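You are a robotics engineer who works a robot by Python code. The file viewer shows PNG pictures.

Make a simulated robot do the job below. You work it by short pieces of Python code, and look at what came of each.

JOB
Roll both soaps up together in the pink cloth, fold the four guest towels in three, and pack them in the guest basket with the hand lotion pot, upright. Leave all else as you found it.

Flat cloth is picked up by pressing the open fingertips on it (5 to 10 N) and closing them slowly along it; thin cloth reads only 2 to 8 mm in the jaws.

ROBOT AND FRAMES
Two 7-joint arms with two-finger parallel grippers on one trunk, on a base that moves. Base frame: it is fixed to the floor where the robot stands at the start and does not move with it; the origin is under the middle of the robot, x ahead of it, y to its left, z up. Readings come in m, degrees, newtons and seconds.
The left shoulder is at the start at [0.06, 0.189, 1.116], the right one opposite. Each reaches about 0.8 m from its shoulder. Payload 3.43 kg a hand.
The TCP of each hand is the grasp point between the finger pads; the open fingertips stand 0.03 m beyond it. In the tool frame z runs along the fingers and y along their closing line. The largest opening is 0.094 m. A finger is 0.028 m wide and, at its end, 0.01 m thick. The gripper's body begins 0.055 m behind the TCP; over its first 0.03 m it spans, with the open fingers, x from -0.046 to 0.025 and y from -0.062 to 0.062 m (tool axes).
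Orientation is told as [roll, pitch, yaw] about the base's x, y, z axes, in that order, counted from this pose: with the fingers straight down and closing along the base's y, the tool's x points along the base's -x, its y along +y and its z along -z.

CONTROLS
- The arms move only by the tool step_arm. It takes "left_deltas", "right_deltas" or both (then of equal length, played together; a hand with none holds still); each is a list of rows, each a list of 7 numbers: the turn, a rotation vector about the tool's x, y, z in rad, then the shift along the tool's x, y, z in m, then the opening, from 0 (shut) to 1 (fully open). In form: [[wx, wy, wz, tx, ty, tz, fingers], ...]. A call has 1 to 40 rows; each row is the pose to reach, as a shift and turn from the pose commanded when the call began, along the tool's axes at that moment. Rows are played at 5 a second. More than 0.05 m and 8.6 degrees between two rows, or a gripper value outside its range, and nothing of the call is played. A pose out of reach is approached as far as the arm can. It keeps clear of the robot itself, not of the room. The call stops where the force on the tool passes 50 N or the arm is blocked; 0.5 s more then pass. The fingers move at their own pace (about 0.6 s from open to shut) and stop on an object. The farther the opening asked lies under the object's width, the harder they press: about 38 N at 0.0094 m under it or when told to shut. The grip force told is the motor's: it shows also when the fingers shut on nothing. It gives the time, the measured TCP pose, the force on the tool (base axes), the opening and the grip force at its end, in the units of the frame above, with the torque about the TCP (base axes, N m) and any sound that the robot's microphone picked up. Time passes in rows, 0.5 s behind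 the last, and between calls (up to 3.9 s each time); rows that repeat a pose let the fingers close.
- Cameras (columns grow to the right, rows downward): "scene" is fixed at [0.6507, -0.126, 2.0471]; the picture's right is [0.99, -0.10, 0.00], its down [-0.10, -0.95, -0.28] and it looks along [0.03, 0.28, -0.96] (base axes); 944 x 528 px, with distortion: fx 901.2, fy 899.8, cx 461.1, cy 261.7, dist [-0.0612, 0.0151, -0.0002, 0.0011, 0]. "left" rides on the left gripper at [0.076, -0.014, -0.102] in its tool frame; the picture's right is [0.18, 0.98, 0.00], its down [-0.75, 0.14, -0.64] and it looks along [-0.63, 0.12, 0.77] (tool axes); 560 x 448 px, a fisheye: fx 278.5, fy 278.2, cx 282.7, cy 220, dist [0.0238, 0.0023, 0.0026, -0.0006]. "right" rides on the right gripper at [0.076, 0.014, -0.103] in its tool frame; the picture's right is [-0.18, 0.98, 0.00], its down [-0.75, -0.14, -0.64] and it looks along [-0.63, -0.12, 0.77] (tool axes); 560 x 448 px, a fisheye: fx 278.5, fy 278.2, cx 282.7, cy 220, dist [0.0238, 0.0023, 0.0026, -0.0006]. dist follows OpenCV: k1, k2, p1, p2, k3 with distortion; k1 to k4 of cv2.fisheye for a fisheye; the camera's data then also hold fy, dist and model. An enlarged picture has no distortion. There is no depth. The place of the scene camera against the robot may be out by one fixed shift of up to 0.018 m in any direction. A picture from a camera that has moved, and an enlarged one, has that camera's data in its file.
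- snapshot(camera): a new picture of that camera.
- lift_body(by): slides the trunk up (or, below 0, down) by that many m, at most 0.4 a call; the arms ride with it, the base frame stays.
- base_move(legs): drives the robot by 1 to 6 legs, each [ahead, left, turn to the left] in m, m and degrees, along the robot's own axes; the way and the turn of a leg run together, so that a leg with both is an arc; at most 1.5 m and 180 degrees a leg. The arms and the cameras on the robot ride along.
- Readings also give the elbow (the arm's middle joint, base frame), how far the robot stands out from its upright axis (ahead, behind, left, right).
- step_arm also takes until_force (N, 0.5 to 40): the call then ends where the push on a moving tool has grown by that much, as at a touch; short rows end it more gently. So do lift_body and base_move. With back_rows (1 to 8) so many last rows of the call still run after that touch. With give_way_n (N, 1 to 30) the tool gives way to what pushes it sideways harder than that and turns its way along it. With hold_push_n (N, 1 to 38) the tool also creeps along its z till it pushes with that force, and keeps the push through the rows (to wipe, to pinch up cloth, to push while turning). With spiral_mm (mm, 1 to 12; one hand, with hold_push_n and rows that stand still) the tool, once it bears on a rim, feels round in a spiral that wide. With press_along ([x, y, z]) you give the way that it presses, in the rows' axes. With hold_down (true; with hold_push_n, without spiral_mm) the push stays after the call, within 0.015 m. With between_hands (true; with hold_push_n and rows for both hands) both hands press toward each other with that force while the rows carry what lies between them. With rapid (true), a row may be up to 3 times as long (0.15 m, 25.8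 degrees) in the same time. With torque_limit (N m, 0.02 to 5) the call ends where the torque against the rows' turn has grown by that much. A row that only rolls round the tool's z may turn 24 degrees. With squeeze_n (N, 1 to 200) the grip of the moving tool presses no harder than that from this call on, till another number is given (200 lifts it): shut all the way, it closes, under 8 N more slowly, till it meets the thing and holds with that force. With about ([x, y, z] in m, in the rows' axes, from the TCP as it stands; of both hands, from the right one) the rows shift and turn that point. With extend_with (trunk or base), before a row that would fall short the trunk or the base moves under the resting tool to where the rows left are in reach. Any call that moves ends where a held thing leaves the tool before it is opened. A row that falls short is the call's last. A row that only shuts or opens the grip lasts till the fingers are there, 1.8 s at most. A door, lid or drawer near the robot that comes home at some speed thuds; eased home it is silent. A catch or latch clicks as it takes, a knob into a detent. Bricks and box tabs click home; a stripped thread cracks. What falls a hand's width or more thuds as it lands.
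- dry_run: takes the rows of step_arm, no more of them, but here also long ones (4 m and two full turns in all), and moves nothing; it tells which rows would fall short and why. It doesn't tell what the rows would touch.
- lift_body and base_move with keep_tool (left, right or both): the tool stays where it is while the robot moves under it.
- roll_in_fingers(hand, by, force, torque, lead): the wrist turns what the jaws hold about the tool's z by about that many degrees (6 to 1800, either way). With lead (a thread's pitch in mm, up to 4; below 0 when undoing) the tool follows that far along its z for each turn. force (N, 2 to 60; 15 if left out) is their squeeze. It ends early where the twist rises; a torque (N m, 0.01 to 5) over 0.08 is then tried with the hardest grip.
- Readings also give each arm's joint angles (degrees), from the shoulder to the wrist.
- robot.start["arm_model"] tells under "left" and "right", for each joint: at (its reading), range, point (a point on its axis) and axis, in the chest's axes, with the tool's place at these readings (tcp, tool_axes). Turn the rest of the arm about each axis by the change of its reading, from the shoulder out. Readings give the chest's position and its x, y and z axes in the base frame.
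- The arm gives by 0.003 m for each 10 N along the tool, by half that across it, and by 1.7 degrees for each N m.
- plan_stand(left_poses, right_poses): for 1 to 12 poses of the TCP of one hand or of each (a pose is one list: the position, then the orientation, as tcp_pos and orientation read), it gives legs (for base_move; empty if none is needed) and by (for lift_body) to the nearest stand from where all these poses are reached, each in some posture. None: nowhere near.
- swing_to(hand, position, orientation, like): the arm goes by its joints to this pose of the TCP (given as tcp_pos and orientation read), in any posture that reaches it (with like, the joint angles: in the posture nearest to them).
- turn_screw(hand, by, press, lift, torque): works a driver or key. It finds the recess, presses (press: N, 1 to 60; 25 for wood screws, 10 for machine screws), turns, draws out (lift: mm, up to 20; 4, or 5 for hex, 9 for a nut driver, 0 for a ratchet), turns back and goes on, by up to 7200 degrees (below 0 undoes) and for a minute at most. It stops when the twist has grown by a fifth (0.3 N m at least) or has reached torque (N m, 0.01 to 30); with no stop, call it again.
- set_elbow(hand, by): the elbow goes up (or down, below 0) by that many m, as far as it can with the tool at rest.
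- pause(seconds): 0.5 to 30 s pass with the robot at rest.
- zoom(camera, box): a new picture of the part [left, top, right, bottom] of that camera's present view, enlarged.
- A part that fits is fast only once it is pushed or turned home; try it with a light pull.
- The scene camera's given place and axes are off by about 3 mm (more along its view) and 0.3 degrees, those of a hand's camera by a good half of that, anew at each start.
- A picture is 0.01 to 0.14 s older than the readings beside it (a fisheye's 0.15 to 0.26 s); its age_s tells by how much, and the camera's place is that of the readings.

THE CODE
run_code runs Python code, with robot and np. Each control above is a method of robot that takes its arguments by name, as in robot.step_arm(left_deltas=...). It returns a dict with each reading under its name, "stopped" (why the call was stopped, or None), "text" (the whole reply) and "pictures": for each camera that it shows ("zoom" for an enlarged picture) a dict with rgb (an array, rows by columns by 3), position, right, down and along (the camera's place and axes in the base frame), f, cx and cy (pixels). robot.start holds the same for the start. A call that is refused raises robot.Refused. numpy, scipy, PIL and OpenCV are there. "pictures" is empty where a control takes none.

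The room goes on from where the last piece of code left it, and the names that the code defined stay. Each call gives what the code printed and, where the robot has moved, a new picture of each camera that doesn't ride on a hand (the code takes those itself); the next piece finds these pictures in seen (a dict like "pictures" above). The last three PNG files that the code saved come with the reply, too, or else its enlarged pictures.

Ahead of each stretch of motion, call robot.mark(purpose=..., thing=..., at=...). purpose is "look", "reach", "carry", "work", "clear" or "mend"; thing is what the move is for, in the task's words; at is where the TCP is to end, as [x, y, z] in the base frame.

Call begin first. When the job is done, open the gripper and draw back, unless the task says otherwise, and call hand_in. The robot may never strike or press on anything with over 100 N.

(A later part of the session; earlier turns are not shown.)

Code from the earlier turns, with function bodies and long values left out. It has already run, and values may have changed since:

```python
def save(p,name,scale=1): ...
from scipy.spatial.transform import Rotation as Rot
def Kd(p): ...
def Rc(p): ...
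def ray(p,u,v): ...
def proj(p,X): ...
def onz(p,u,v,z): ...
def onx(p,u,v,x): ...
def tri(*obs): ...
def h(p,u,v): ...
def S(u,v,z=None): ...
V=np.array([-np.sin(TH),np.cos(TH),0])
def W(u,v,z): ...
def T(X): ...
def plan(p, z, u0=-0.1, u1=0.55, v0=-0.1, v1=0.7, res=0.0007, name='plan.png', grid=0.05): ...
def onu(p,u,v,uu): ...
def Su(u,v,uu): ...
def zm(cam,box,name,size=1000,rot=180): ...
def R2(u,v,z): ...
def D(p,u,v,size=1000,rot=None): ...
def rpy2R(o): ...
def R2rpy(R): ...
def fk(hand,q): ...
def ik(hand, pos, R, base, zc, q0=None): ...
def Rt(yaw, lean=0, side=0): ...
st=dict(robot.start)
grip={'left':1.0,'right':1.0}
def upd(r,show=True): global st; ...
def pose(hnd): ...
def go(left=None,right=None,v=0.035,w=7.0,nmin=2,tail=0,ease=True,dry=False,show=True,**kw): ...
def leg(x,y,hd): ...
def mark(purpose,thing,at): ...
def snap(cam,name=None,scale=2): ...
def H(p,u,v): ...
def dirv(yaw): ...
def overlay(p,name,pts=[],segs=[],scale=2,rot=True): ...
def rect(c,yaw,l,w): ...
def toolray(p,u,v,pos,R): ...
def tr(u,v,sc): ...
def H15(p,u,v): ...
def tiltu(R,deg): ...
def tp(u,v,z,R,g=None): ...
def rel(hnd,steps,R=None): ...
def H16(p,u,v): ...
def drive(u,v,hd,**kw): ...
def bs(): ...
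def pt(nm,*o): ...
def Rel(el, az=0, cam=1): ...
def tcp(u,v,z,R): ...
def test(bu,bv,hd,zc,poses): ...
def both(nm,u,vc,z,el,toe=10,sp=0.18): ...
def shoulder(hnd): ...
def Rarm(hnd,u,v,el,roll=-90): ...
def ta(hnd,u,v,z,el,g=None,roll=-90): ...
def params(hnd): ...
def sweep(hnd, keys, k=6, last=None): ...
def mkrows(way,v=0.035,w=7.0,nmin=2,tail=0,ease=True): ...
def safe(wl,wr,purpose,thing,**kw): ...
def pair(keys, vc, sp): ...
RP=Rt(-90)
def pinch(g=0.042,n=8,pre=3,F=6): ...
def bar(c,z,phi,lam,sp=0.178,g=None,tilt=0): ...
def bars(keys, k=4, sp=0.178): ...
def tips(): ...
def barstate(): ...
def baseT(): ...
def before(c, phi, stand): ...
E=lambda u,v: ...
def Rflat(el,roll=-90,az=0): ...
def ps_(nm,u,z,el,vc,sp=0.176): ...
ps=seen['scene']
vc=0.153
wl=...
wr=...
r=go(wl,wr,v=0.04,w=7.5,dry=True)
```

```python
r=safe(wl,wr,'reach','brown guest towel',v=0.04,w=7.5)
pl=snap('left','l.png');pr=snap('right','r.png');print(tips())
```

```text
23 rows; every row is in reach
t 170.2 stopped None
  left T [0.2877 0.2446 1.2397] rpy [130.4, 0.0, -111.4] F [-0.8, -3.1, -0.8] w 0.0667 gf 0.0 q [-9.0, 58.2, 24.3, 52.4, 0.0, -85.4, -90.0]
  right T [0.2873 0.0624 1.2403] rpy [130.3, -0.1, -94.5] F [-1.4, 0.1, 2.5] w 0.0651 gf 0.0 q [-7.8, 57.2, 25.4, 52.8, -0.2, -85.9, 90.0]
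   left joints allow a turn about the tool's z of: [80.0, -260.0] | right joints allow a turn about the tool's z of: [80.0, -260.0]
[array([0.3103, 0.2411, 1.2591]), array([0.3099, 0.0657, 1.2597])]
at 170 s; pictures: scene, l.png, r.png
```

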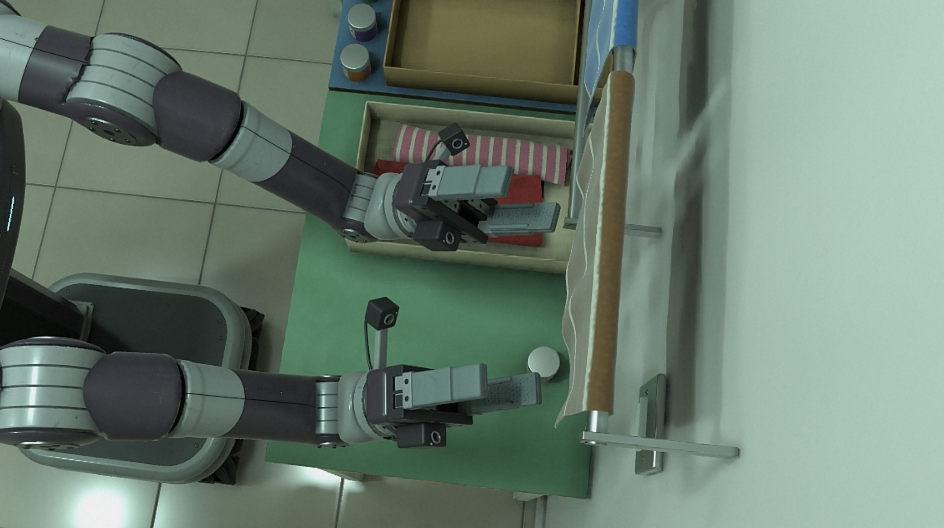

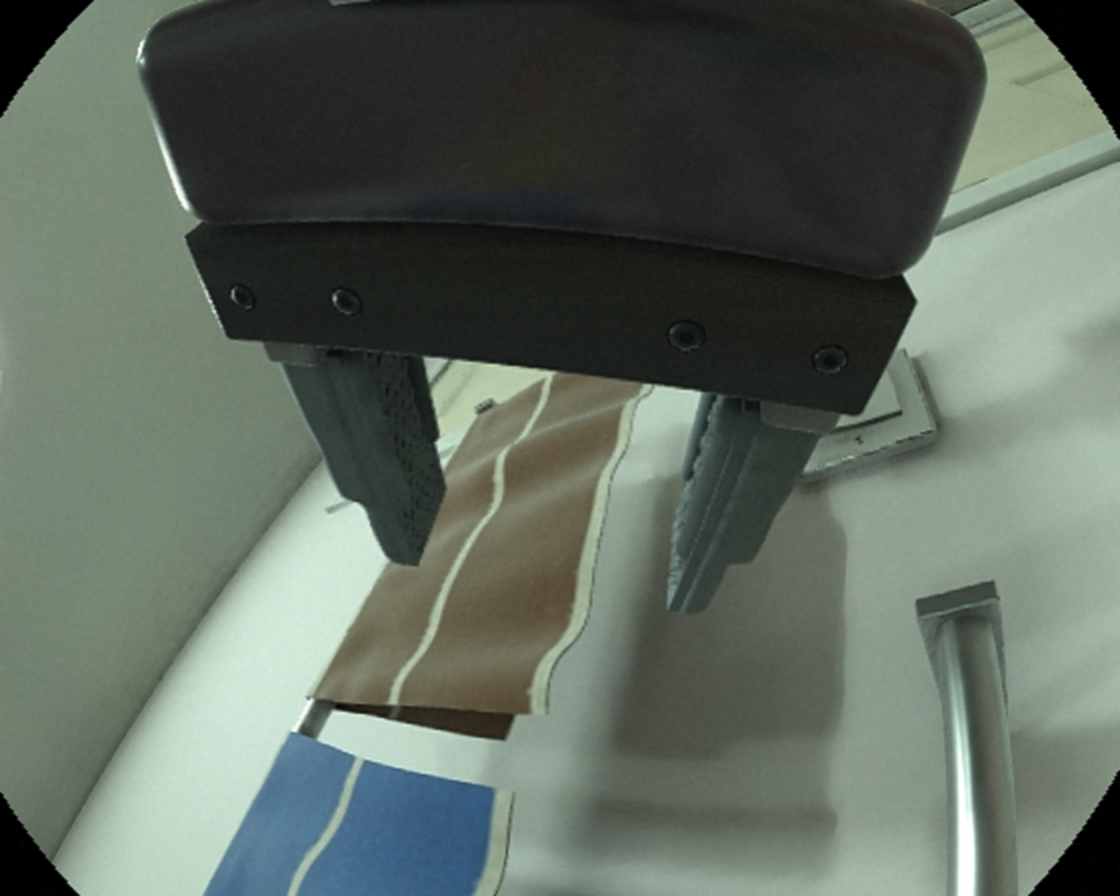

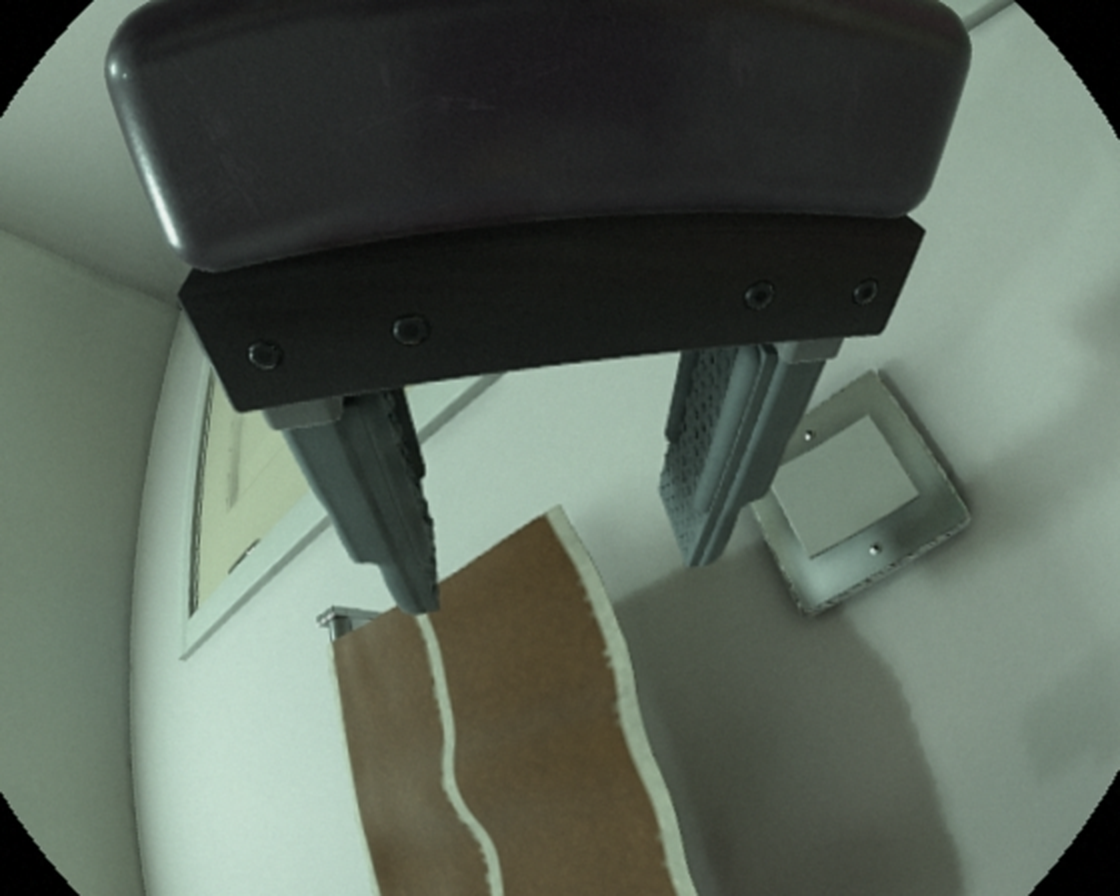

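```python
ps=snap('scene');pz=zm('scene',[530,390,610,450],'z.png',800)
X,e=tri(H(pr,560,505),(ps,556.5,426));print('right corner',T(X),e)
for uu in (0.345,0.355,0.365):
    print(uu,'R',T(onu(*H(pr,560,505),uu)),T(onu(*H(pr,612,600),uu)),'L',T(onu(*H(pl,548,713),uu)),T(onu(*H(pl,580,630),uu)),T(onu(*H(pl,592,580),uu)))
print('back',[T(onu(*H(pl,508,740),uu)) for uu in (0.37,0.38)])
print('blue corner',[T(onu(*H(pl,514,792),uu)) for uu in (0.345,0.355,0.365)])
print('top', T(onu(*H(pl,308,697),0.356)),T(onu(*H(pr,333,640),0.356)))
```

```text
right corner [0.3525 0.0334 1.2783] [0.0028, 0.0028]
0.345 R [0.345  0.0347 1.2743] [0.345  0.0753 1.267 ] L [0.345  0.273  1.2769] [0.345  0.2434 1.2744] [0.345  0.2227 1.2758]
0.355 R [0.355  0.0288 1.28  ] [0.355  0.072  1.2722] L [0.355 0.268 1.287] [0.355  0.2357 1.2843] [0.355  0.2133 1.2858]
0.365 R [0.365  0.023  1.2858] [0.365  0.0688 1.2775] L [0.365  0.263  1.2971] [0.365  0.2281 1.2942] [0.365  0.2039 1.2958]
back [array([0.37  , 0.2719, 1.3177]), array([0.38  , 0.2677, 1.3289])]
blue corner [array([0.345 , 0.2987, 1.2799]), array([0.355 , 0.296 , 1.2902]), array([0.365 , 0.2932, 1.3006])]
top [0.356  0.2637 1.4752] [0.356  0.0247 1.4459]
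at 170 s; pictures: z.png
```

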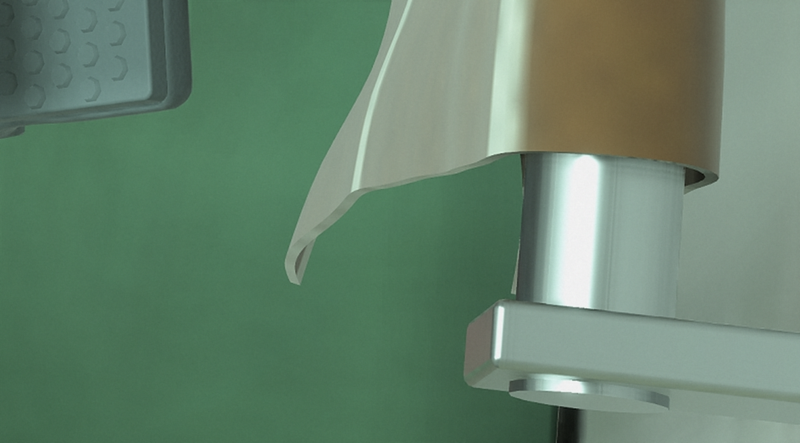

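```python
wl=sweep('left',[(0.357,0.2395,1.298,40,-90,0.066),(0.359,0.2395,1.299,40,-90,0.0)],k=2)
wr=sweep('right',[(0.364,0.0645,1.296,40,-90,0.066),(0.365,0.0645,1.297,40,-90,0.0)],k=2)
r=safe(wl,wr,'reach','brown guest towel',v=[0.018,0.0007],ease=False,tail=1,squeeze_n=20)
pl=snap('left','l.png');pr=snap('right','r.png');print(tips())
```

```text
8 rows; every row is in reach
t 176.1 stopped None
  left T [0.3371 0.2422 1.2789] rpy [129.7, -0.1, -110.8] F [-0.8, -3.2, -1.0] w 0.0019 gf 18.6 q [-8.6, 67.6, 13.1, 39.6, 0.3, -70.2, -90.2]
  right T [0.3423 0.0608 1.2767] rpy [129.9, 0.0, -95.5] F [-1.2, 0.0, 2.8] w 0.0019 gf 19.9 q [-7.2, 69.0, 12.6, 37.9, 0.1, -69.5, 89.8]
   left joints allow a turn about the tool's z of: [80.0, -260.0] | right joints allow a turn about the tool's z of: [80.0, -260.0]
[array([0.3599, 0.239 , 1.2981]), array([0.3651, 0.0636, 1.2959])]
at 176 s; pictures: scene, l.png, r.png
```

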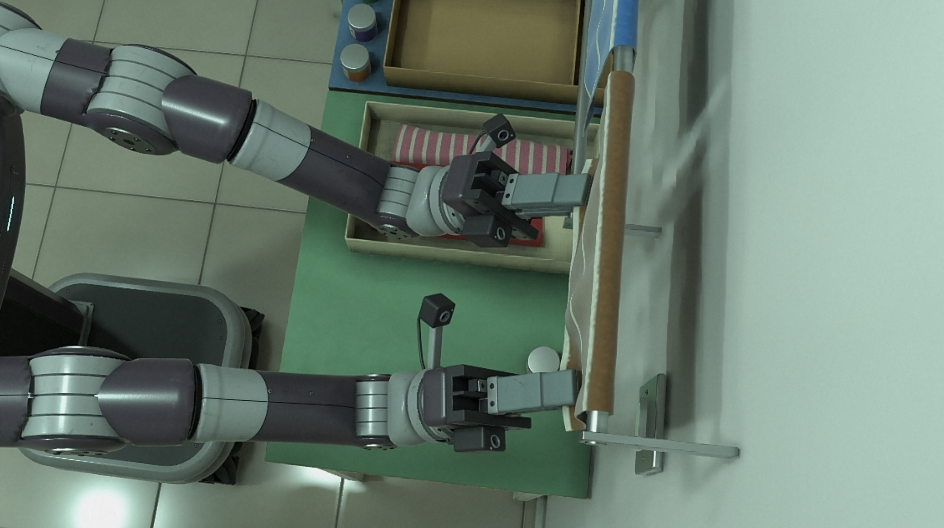

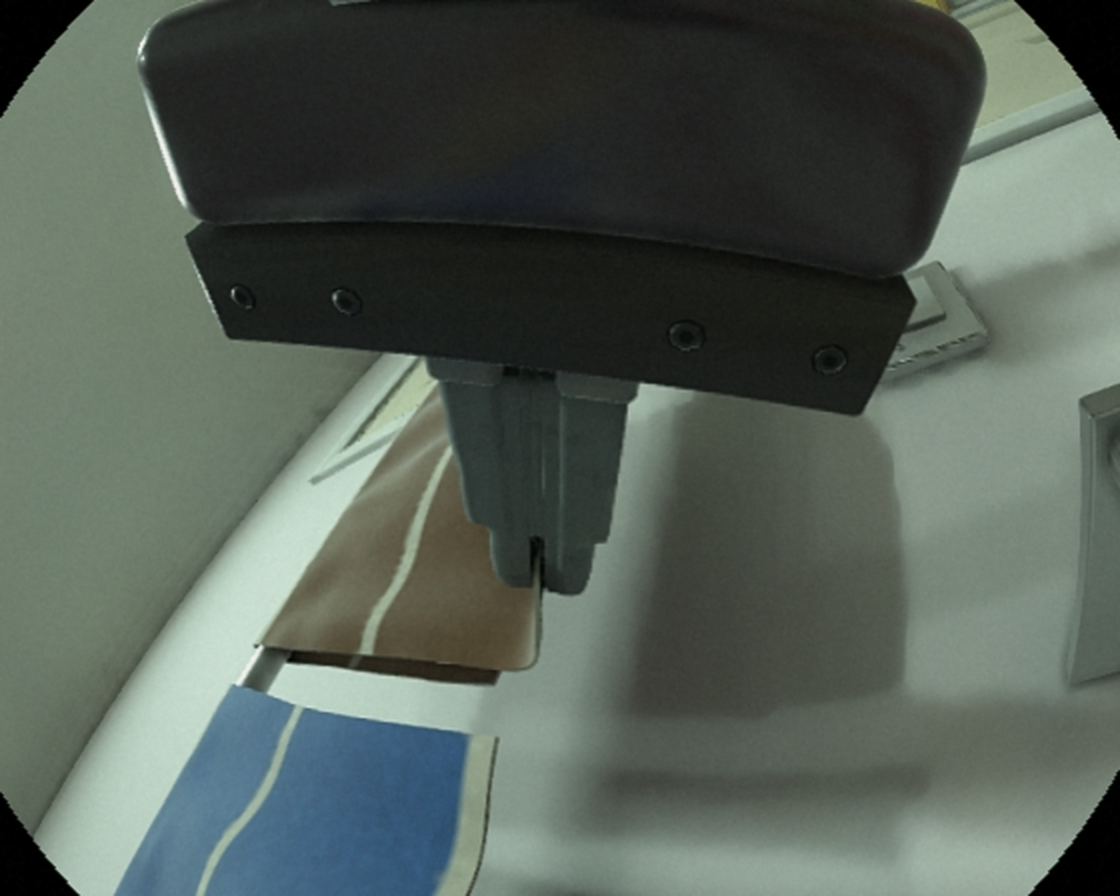

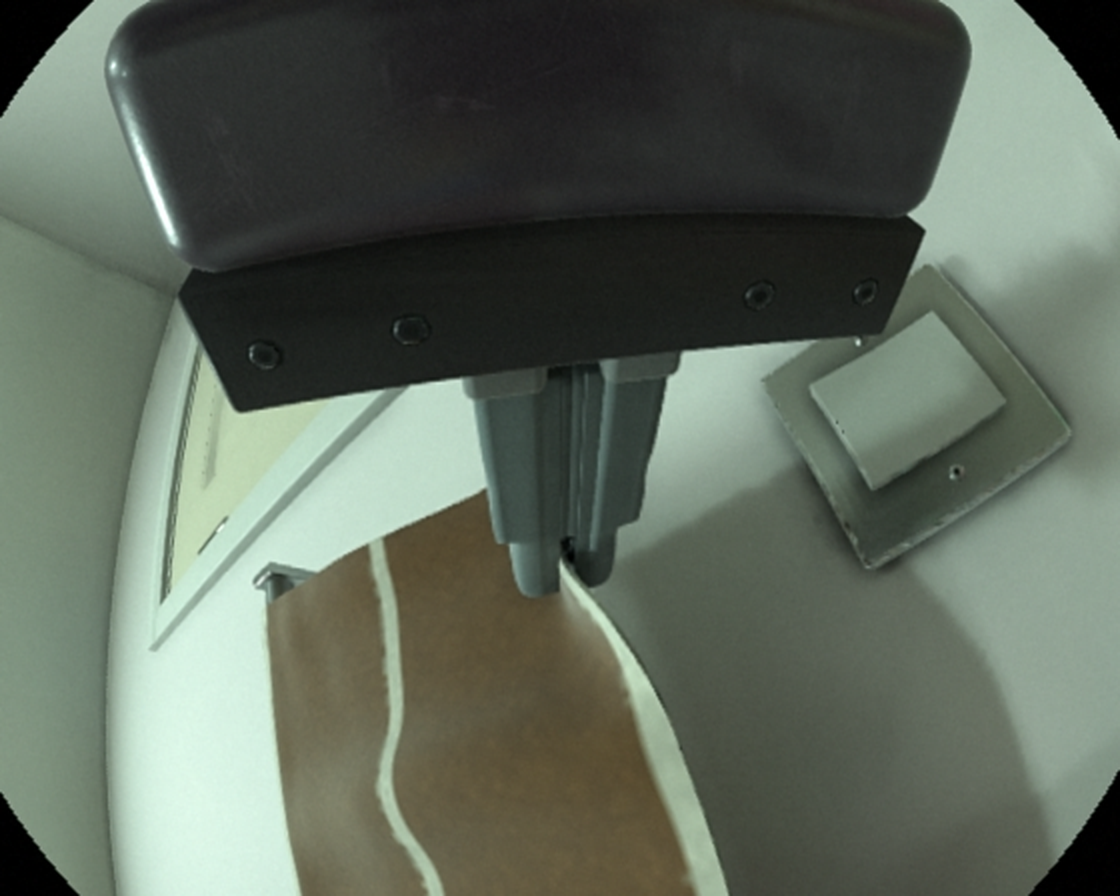

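```python
wl,wr=pair([(0.30,1.285,30),(0.17,1.25,0),(0.06,1.205,-28),(-0.005,1.13,-43)],0.158,0.175)
r=safe(wl,wr,'carry','brown guest towel',v=0.03,w=6.5)
pl=snap('left','l.png');pr=snap('right','r.png');print(tips())
```

```text
16 rows; every row is in reach
t 180.5 stopped None
  left T [-0.0256  0.2527  1.15  ] rpy [47.3, 0.0, -118.0] F [-2.6, -1.6, 0.5] w 0.0019 gf 19.2 q [-15.0, -9.8, 25.7, 134.9, -1.3, -18.1, -89.2]
  right T [-0.0253  0.0645  1.15  ] rpy [47.1, 0.0, -87.0] F [-0.9, 0.0, -0.4] w 0.0019 gf 19.5 q [-14.8, -17.0, 35.9, 128.6, -1.8, -14.7, 91.3]
   left joints allow a turn about the tool's z of: [80.0, -260.0] | right joints allow a turn about the tool's z of: [80.0, -260.0]
[array([-0.0043,  0.2468,  1.1297]), array([-0.0041,  0.0704,  1.1296])]
at 182 s; pictures: scene, l.png, r.png
```

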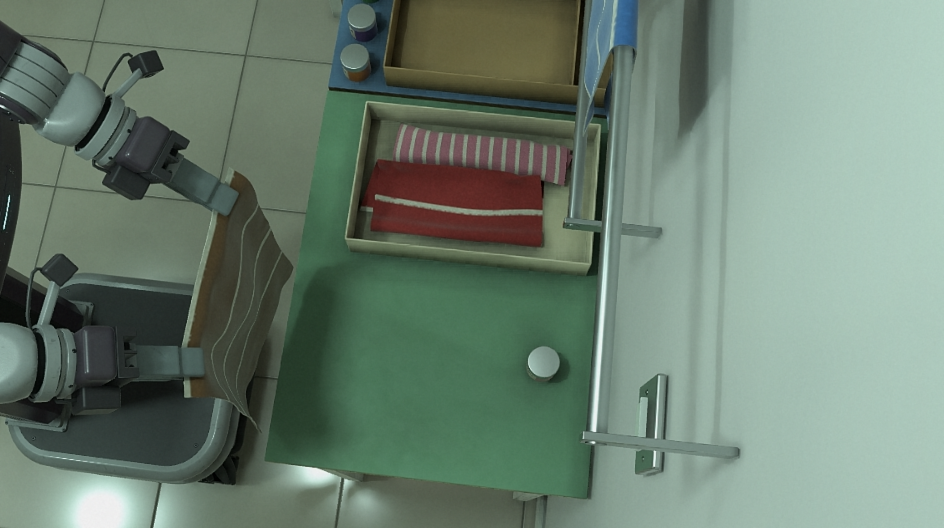

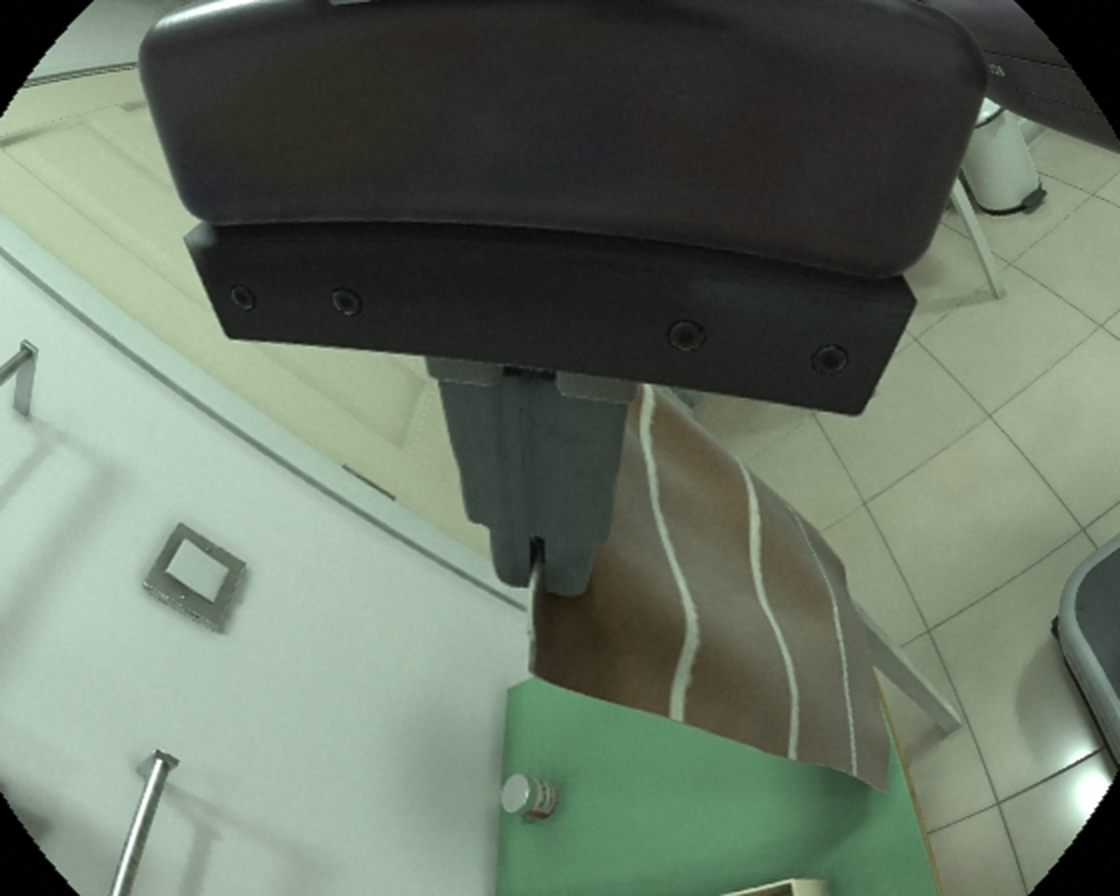

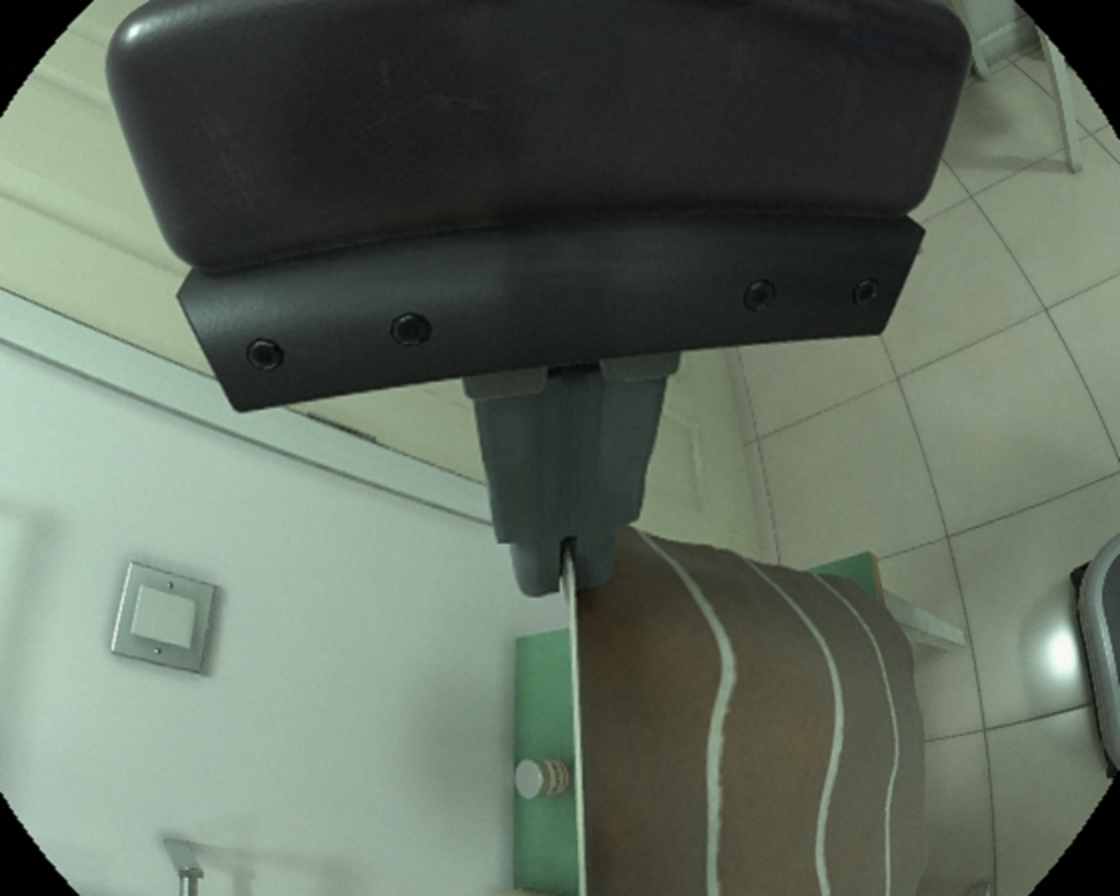

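```python
wl,wr=pair([(-0.02,1.06,-47),(0.0,0.975,-52),(0.11,0.875,-62),(0.222,0.808,-72)],0.165,0.175)
r=safe(wl,wr,'work','brown guest towel',v=0.03,w=6.5)
pl=snap('left','l.png');print(tips())
```

```text
17 rows; every row is in reach
t 188.6 stopped None
  left T [0.2108 0.2544 0.8367] rpy [17.7, 0.0, -111.9] F [-1.1, -0.5, 0.4] w 0.0019 gf 18.9 q [-9.2, 80.4, 8.4, 47.1, 0.1, 26.3, -90.3]
  right T [0.211  0.0754 0.8362] rpy [18.0, 0.2, -92.7] F [-0.7, -0.4, -0.2] w 0.0019 gf 19.4 q [-10.1, 79.7, 10.7, 44.7, 0.0, 26.7, 90.4]
   left joints allow a turn about the tool's z of: [80.0, -260.0] | right joints allow a turn about the tool's z of: [80.0, -260.0]
[array([0.2198, 0.2529, 0.8081]), array([0.2201, 0.0771, 0.8077])]
at 189 s; pictures: scene, l.png
```

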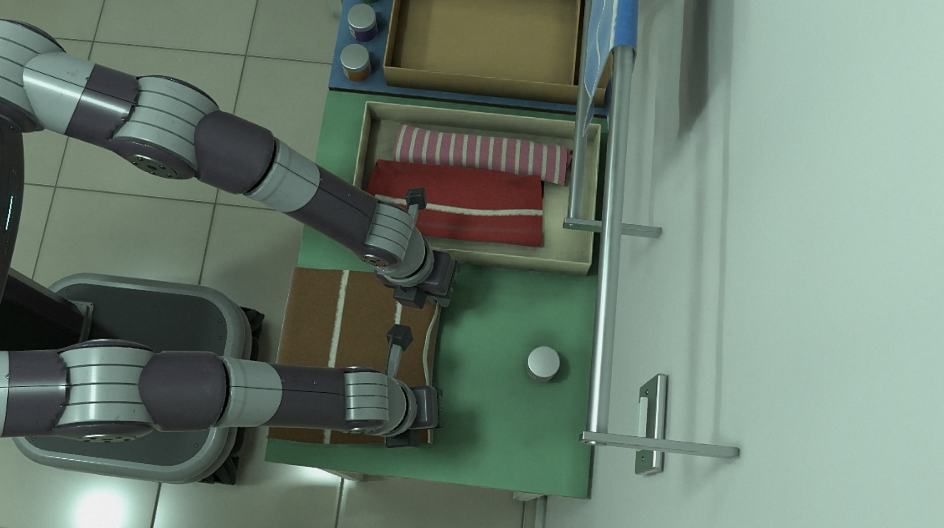

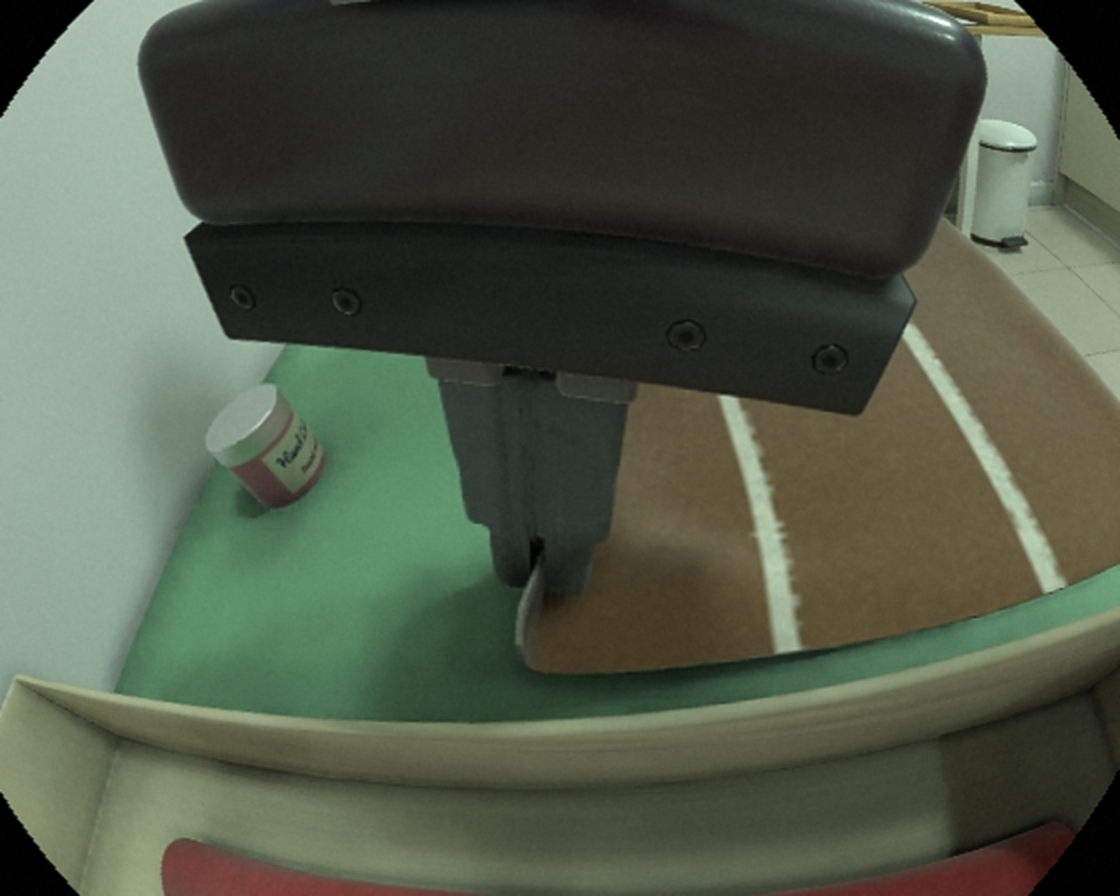

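```python
def release_hover(uh=0.140,vl=0.256,vr=0.076):
    wl,wr=pair([(0.225,0.812,-72,0.02),(0.228,0.835,-74,0.04)],0.165,0.175)
    wl+=[tp(0.185,vl-0.001,0.842,Rarm('left',0.185,vl,-83),0.042),tp(uh,vl,0.815,RP,0.042)]
    wr+=[tp(0.185,vr+0.001,0.842,Rarm('right',0.185,vr,-83),0.042),tp(uh,vr,0.815,RP,0.042)]
    return safe(wl,wr,'reach',thing,v=[0.002]*6+[0.012]*6+[0.025]*2)
thing='brown guest towel'
r=release_hover()
pl=snap('left','l.png');pr=snap('right','r.png');print(tips())
plan(snap('scene'),0.781,-0.05,0.32,0.0,0.34,res=0.0004,grid=0.02)
```

```text
11 rows; every row is in reach
t 191.6 stopped None
  left T [0.1391 0.2559 0.8438] rpy [-0.2, 0.2, -102.3] F [0.1, 0.3, 0.1] w 0.0409 gf 0.1 q [-10.3, 75.4, 9.1, 53.4, -0.2, 42.1, -79.3]
  right T [0.1407 0.0762 0.8449] rpy [-0.3, -0.4, -102.5] F [0.0, 0.0, 0.3] w 0.0406 gf 0.0 q [-11.7, 75.3, 10.7, 50.4, -0.5, 43.7, 102.1]
   left joints allow a turn about the tool's z of: [90.0, -250.0] | right joints allow a turn about the tool's z of: [70.0, -270.0]
[array([0.139 , 0.256 , 0.8138]), array([0.1405, 0.076 , 0.8149])]
at 192 s; pictures: scene, l.png, r.png, plan.png
```

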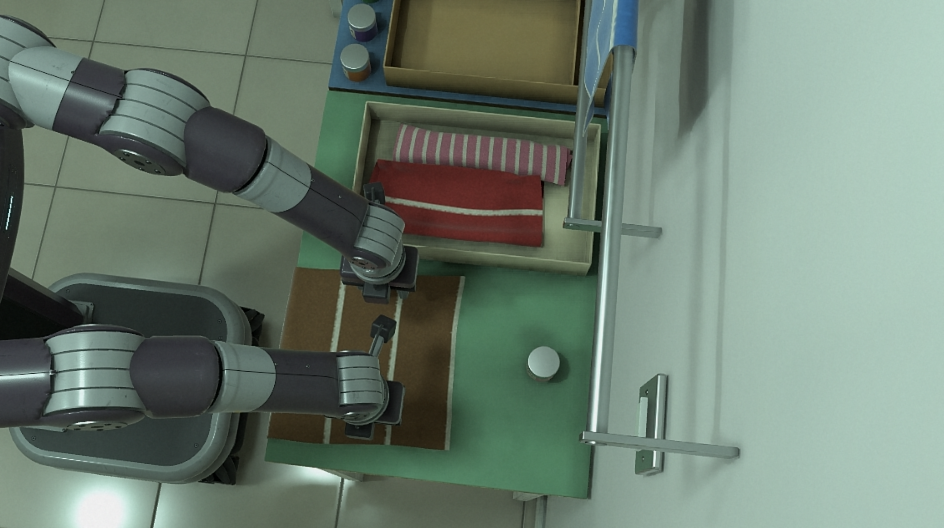

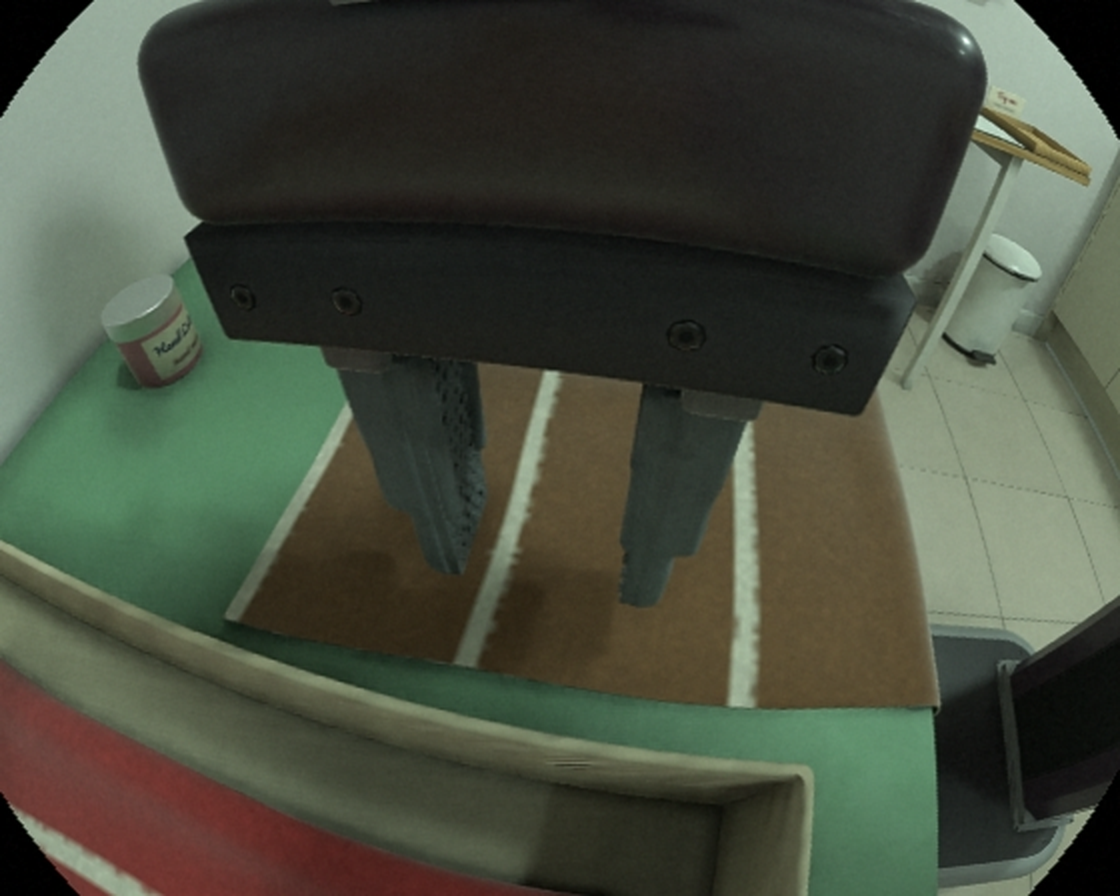

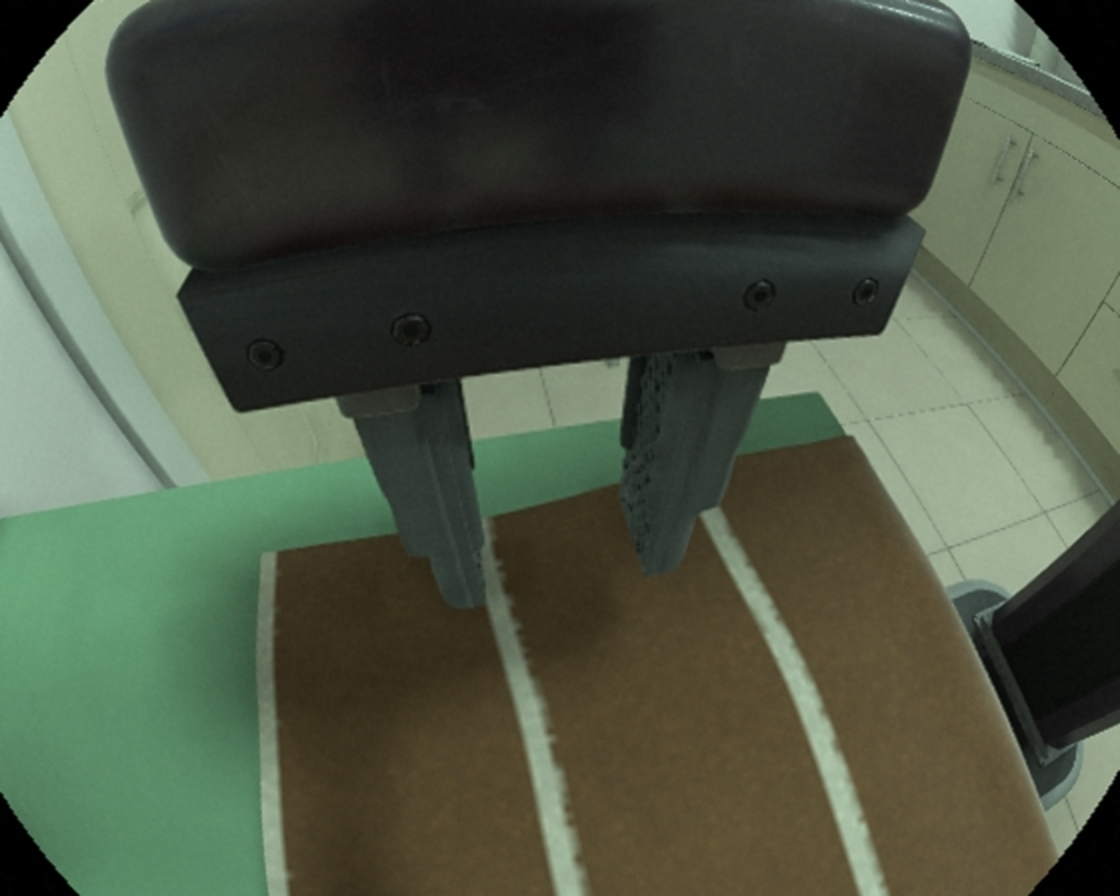

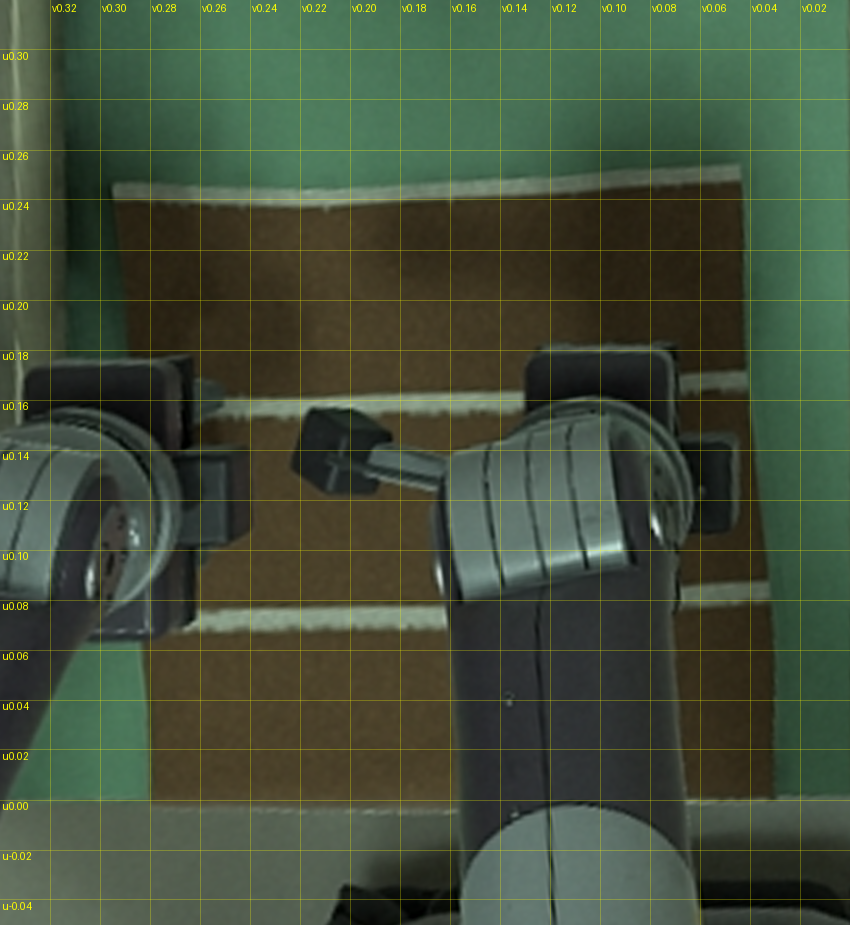

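```python
for nm,p,pts,z in (('L',pl,[(226,618),(275,525),(465,663),(505,550),(741,706),(745,590),(936,708)],0.782),('R',pr,[(262,553),(257,680),(483,520),(520,670),(708,510),(780,640),(850,437)],0.779)):
    print(nm,[T(onz(*H(p,*q),z))[:2].round(4).tolist() for q in pts])
```

```text
L [[0.2466, 0.291], [0.2454, 0.251], [0.1605, 0.2834], [0.1579, 0.2418], [0.0759, 0.283], [0.0758, 0.2429], [0.0054, 0.28]]
R [[0.2451, 0.0404], [0.2423, 0.0907], [0.1594, 0.0384], [0.1547, 0.0966], [0.0763, 0.0495], [0.0691, 0.1053], [-0.0048, 0.0259]]
at 192 s; pictures: none, as the robot has not moved
```

```python
f0={h:np.array(st[h+'_ft_force']) for h in ('left','right')}
wl=[tp(0.1355,0.250,0.792,RP,0.042),tp(0.1355,0.250,0.7800,RP,0.042)]
wr=[tp(0.133,0.070,0.790,RP,0.042),tp(0.133,0.070,0.7760,RP,0.042)]
r=safe(wl,wr,'reach',thing,v=[0.014,0.006],squeeze_n=25)
print(tips())
```

```text
6 rows; every row is in reach
t 192.9 stopped None
  left T [0.1365 0.2502 0.8117] rpy [0.3, -0.2, -102.8] F [0.5, -0.3, 2.1] w 0.0409 gf 0.6 q [-10.8, 80.8, 8.8, 49.5, 0.2, 40.5, -79.7]
  right T [0.1329 0.0702 0.8082] rpy [0.0, 0.1, -102.5] F [-0.3, 0.1, 5.1] w 0.0406 gf 0.0 q [-11.0, 79.9, 11.4, 48.2, 0.2, 40.4, 100.9]
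   left joints allow a turn about the tool's z of: [90.0, -250.0] | right joints allow a turn about the tool's z of: [70.0, -270.0]
[array([0.1367, 0.2501, 0.7817]), array([0.1329, 0.0702, 0.7782])]
at 193 s; pictures: scene
```

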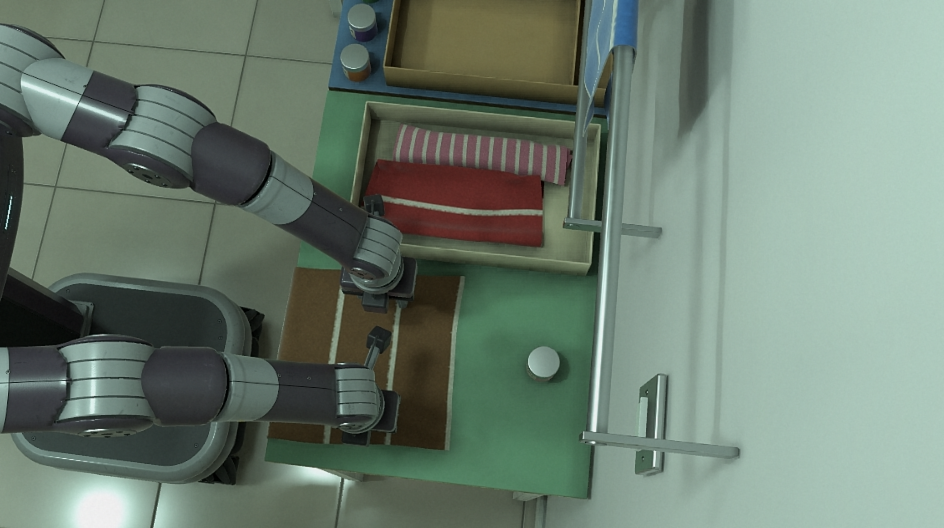

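```python
def pinch2(dl,dr,g=0.042,n=5):
    g0=g/0.094
    mk=lambda d:[[0,0,0,0,0,d,g0]]+[[0,0,0,0,0,d+0.0002*(i+1)/n,g0*(1-(i+1)/n)] for i in range(n)]
    r=robot.step_arm(left_deltas=mk(dl),right_deltas=mk(dr));grip['left']=grip['right']=0;return upd(r)
mark('reach',thing,pose('left')[0])
r=pinch2(0.0014,0.0004)
pl=snap('left','l.png');pr=snap('right','r.png');print(tips())
```

```text
t 201.4 stopped None
  left T [0.1369 0.2498 0.8116] rpy [0.4, 0.0, -102.9] F [0.4, -0.9, 6.9] w 0.0077 gf 23.1 q [-11.0, 80.9, 8.8, 49.3, -0.2, 40.5, -79.3]
  right T [0.1331 0.0702 0.8081] rpy [0.1, 0.1, -102.4] F [1.0, 0.3, 3.9] w 0.0022 gf 23.5 q [-11.1, 80.0, 11.4, 48.0, 0.0, 40.4, 101.0]
   left joints allow a turn about the tool's z of: [90.0, -250.0] | right joints allow a turn about the tool's z of: [70.0, -270.0]
[array([0.1371, 0.2498, 0.7816]), array([0.1331, 0.0703, 0.7781])]
at 201 s; pictures: scene, l.png, r.png
```

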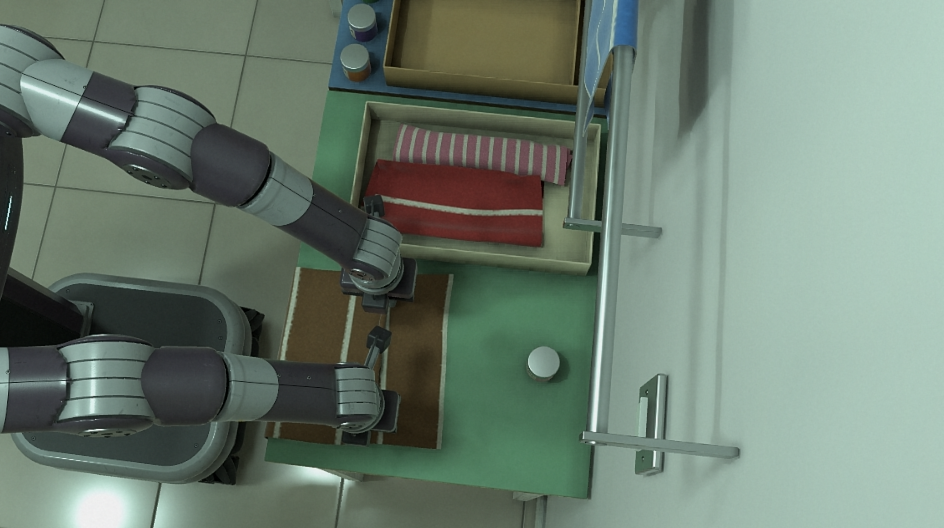

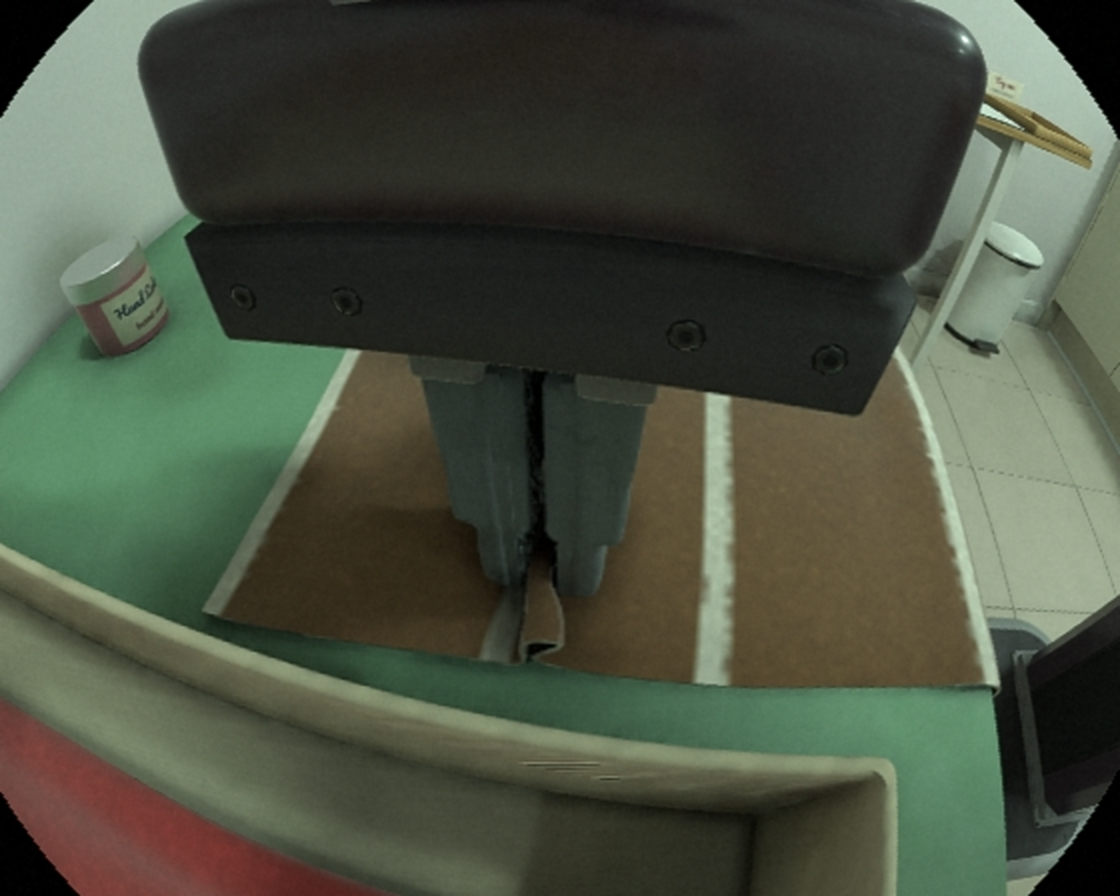

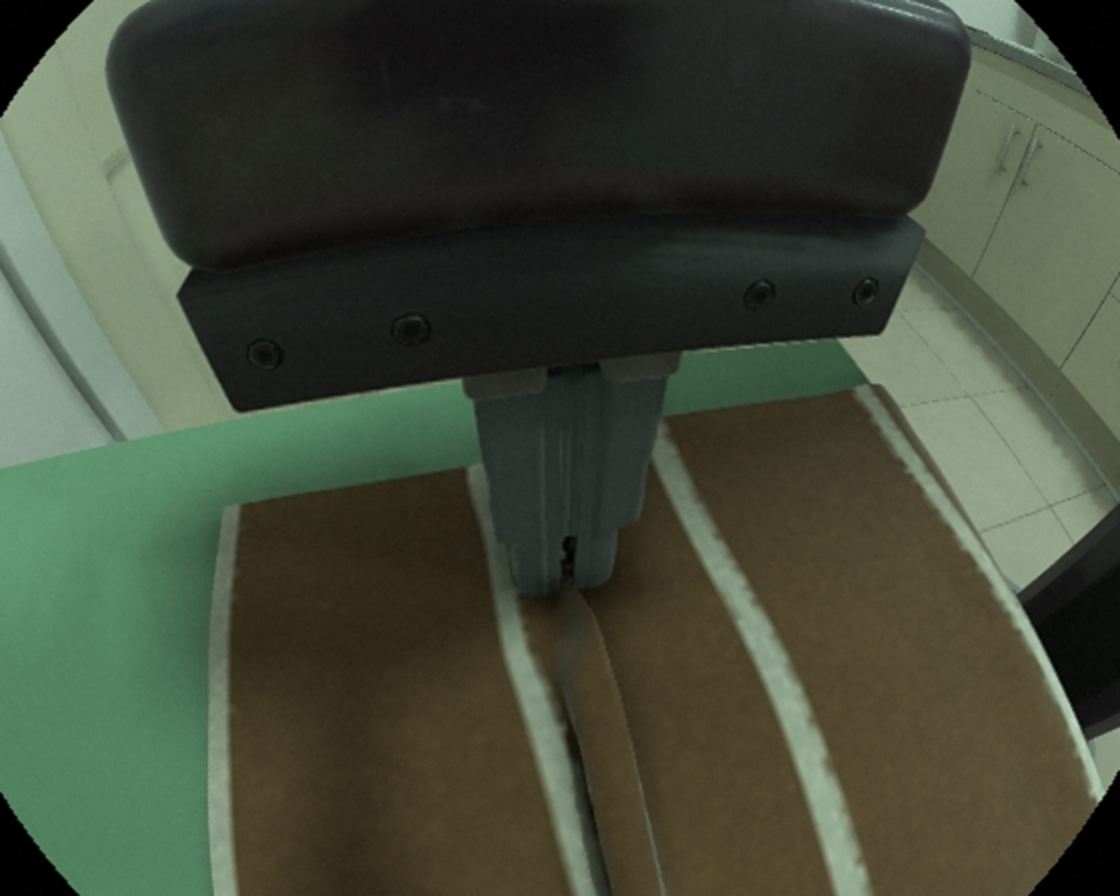

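```python
a=zm('right',[235,110,315,190],'zr.png',900);b=zm('left',[255,105,335,185],'zl.png',900)
for nm,p,pts,z in (('L',pl,[(205,610),(270,505),(712,683),(718,560),(988,685)],0.782),('R',pr,[(224,508),(210,680),(476,468),(520,660),(665,430),(760,630),(865,390)],0.779)):
    print(nm,[T(onz(*H(p,*q),z))[:2].round(4).tolist() for q in pts])
```

```text
L [[0.23, 0.2914], [0.2259, 0.2528], [0.0916, 0.2819], [0.0913, 0.2466], [0.0083, 0.2788]]
R [[0.235, 0.0402], [0.231, 0.0976], [0.1515, 0.0385], [0.1472, 0.1004], [0.0898, 0.0339], [0.0854, 0.1057], [0.0035, 0.0276]]
at 201 s; pictures: zr.png, zl.png
```

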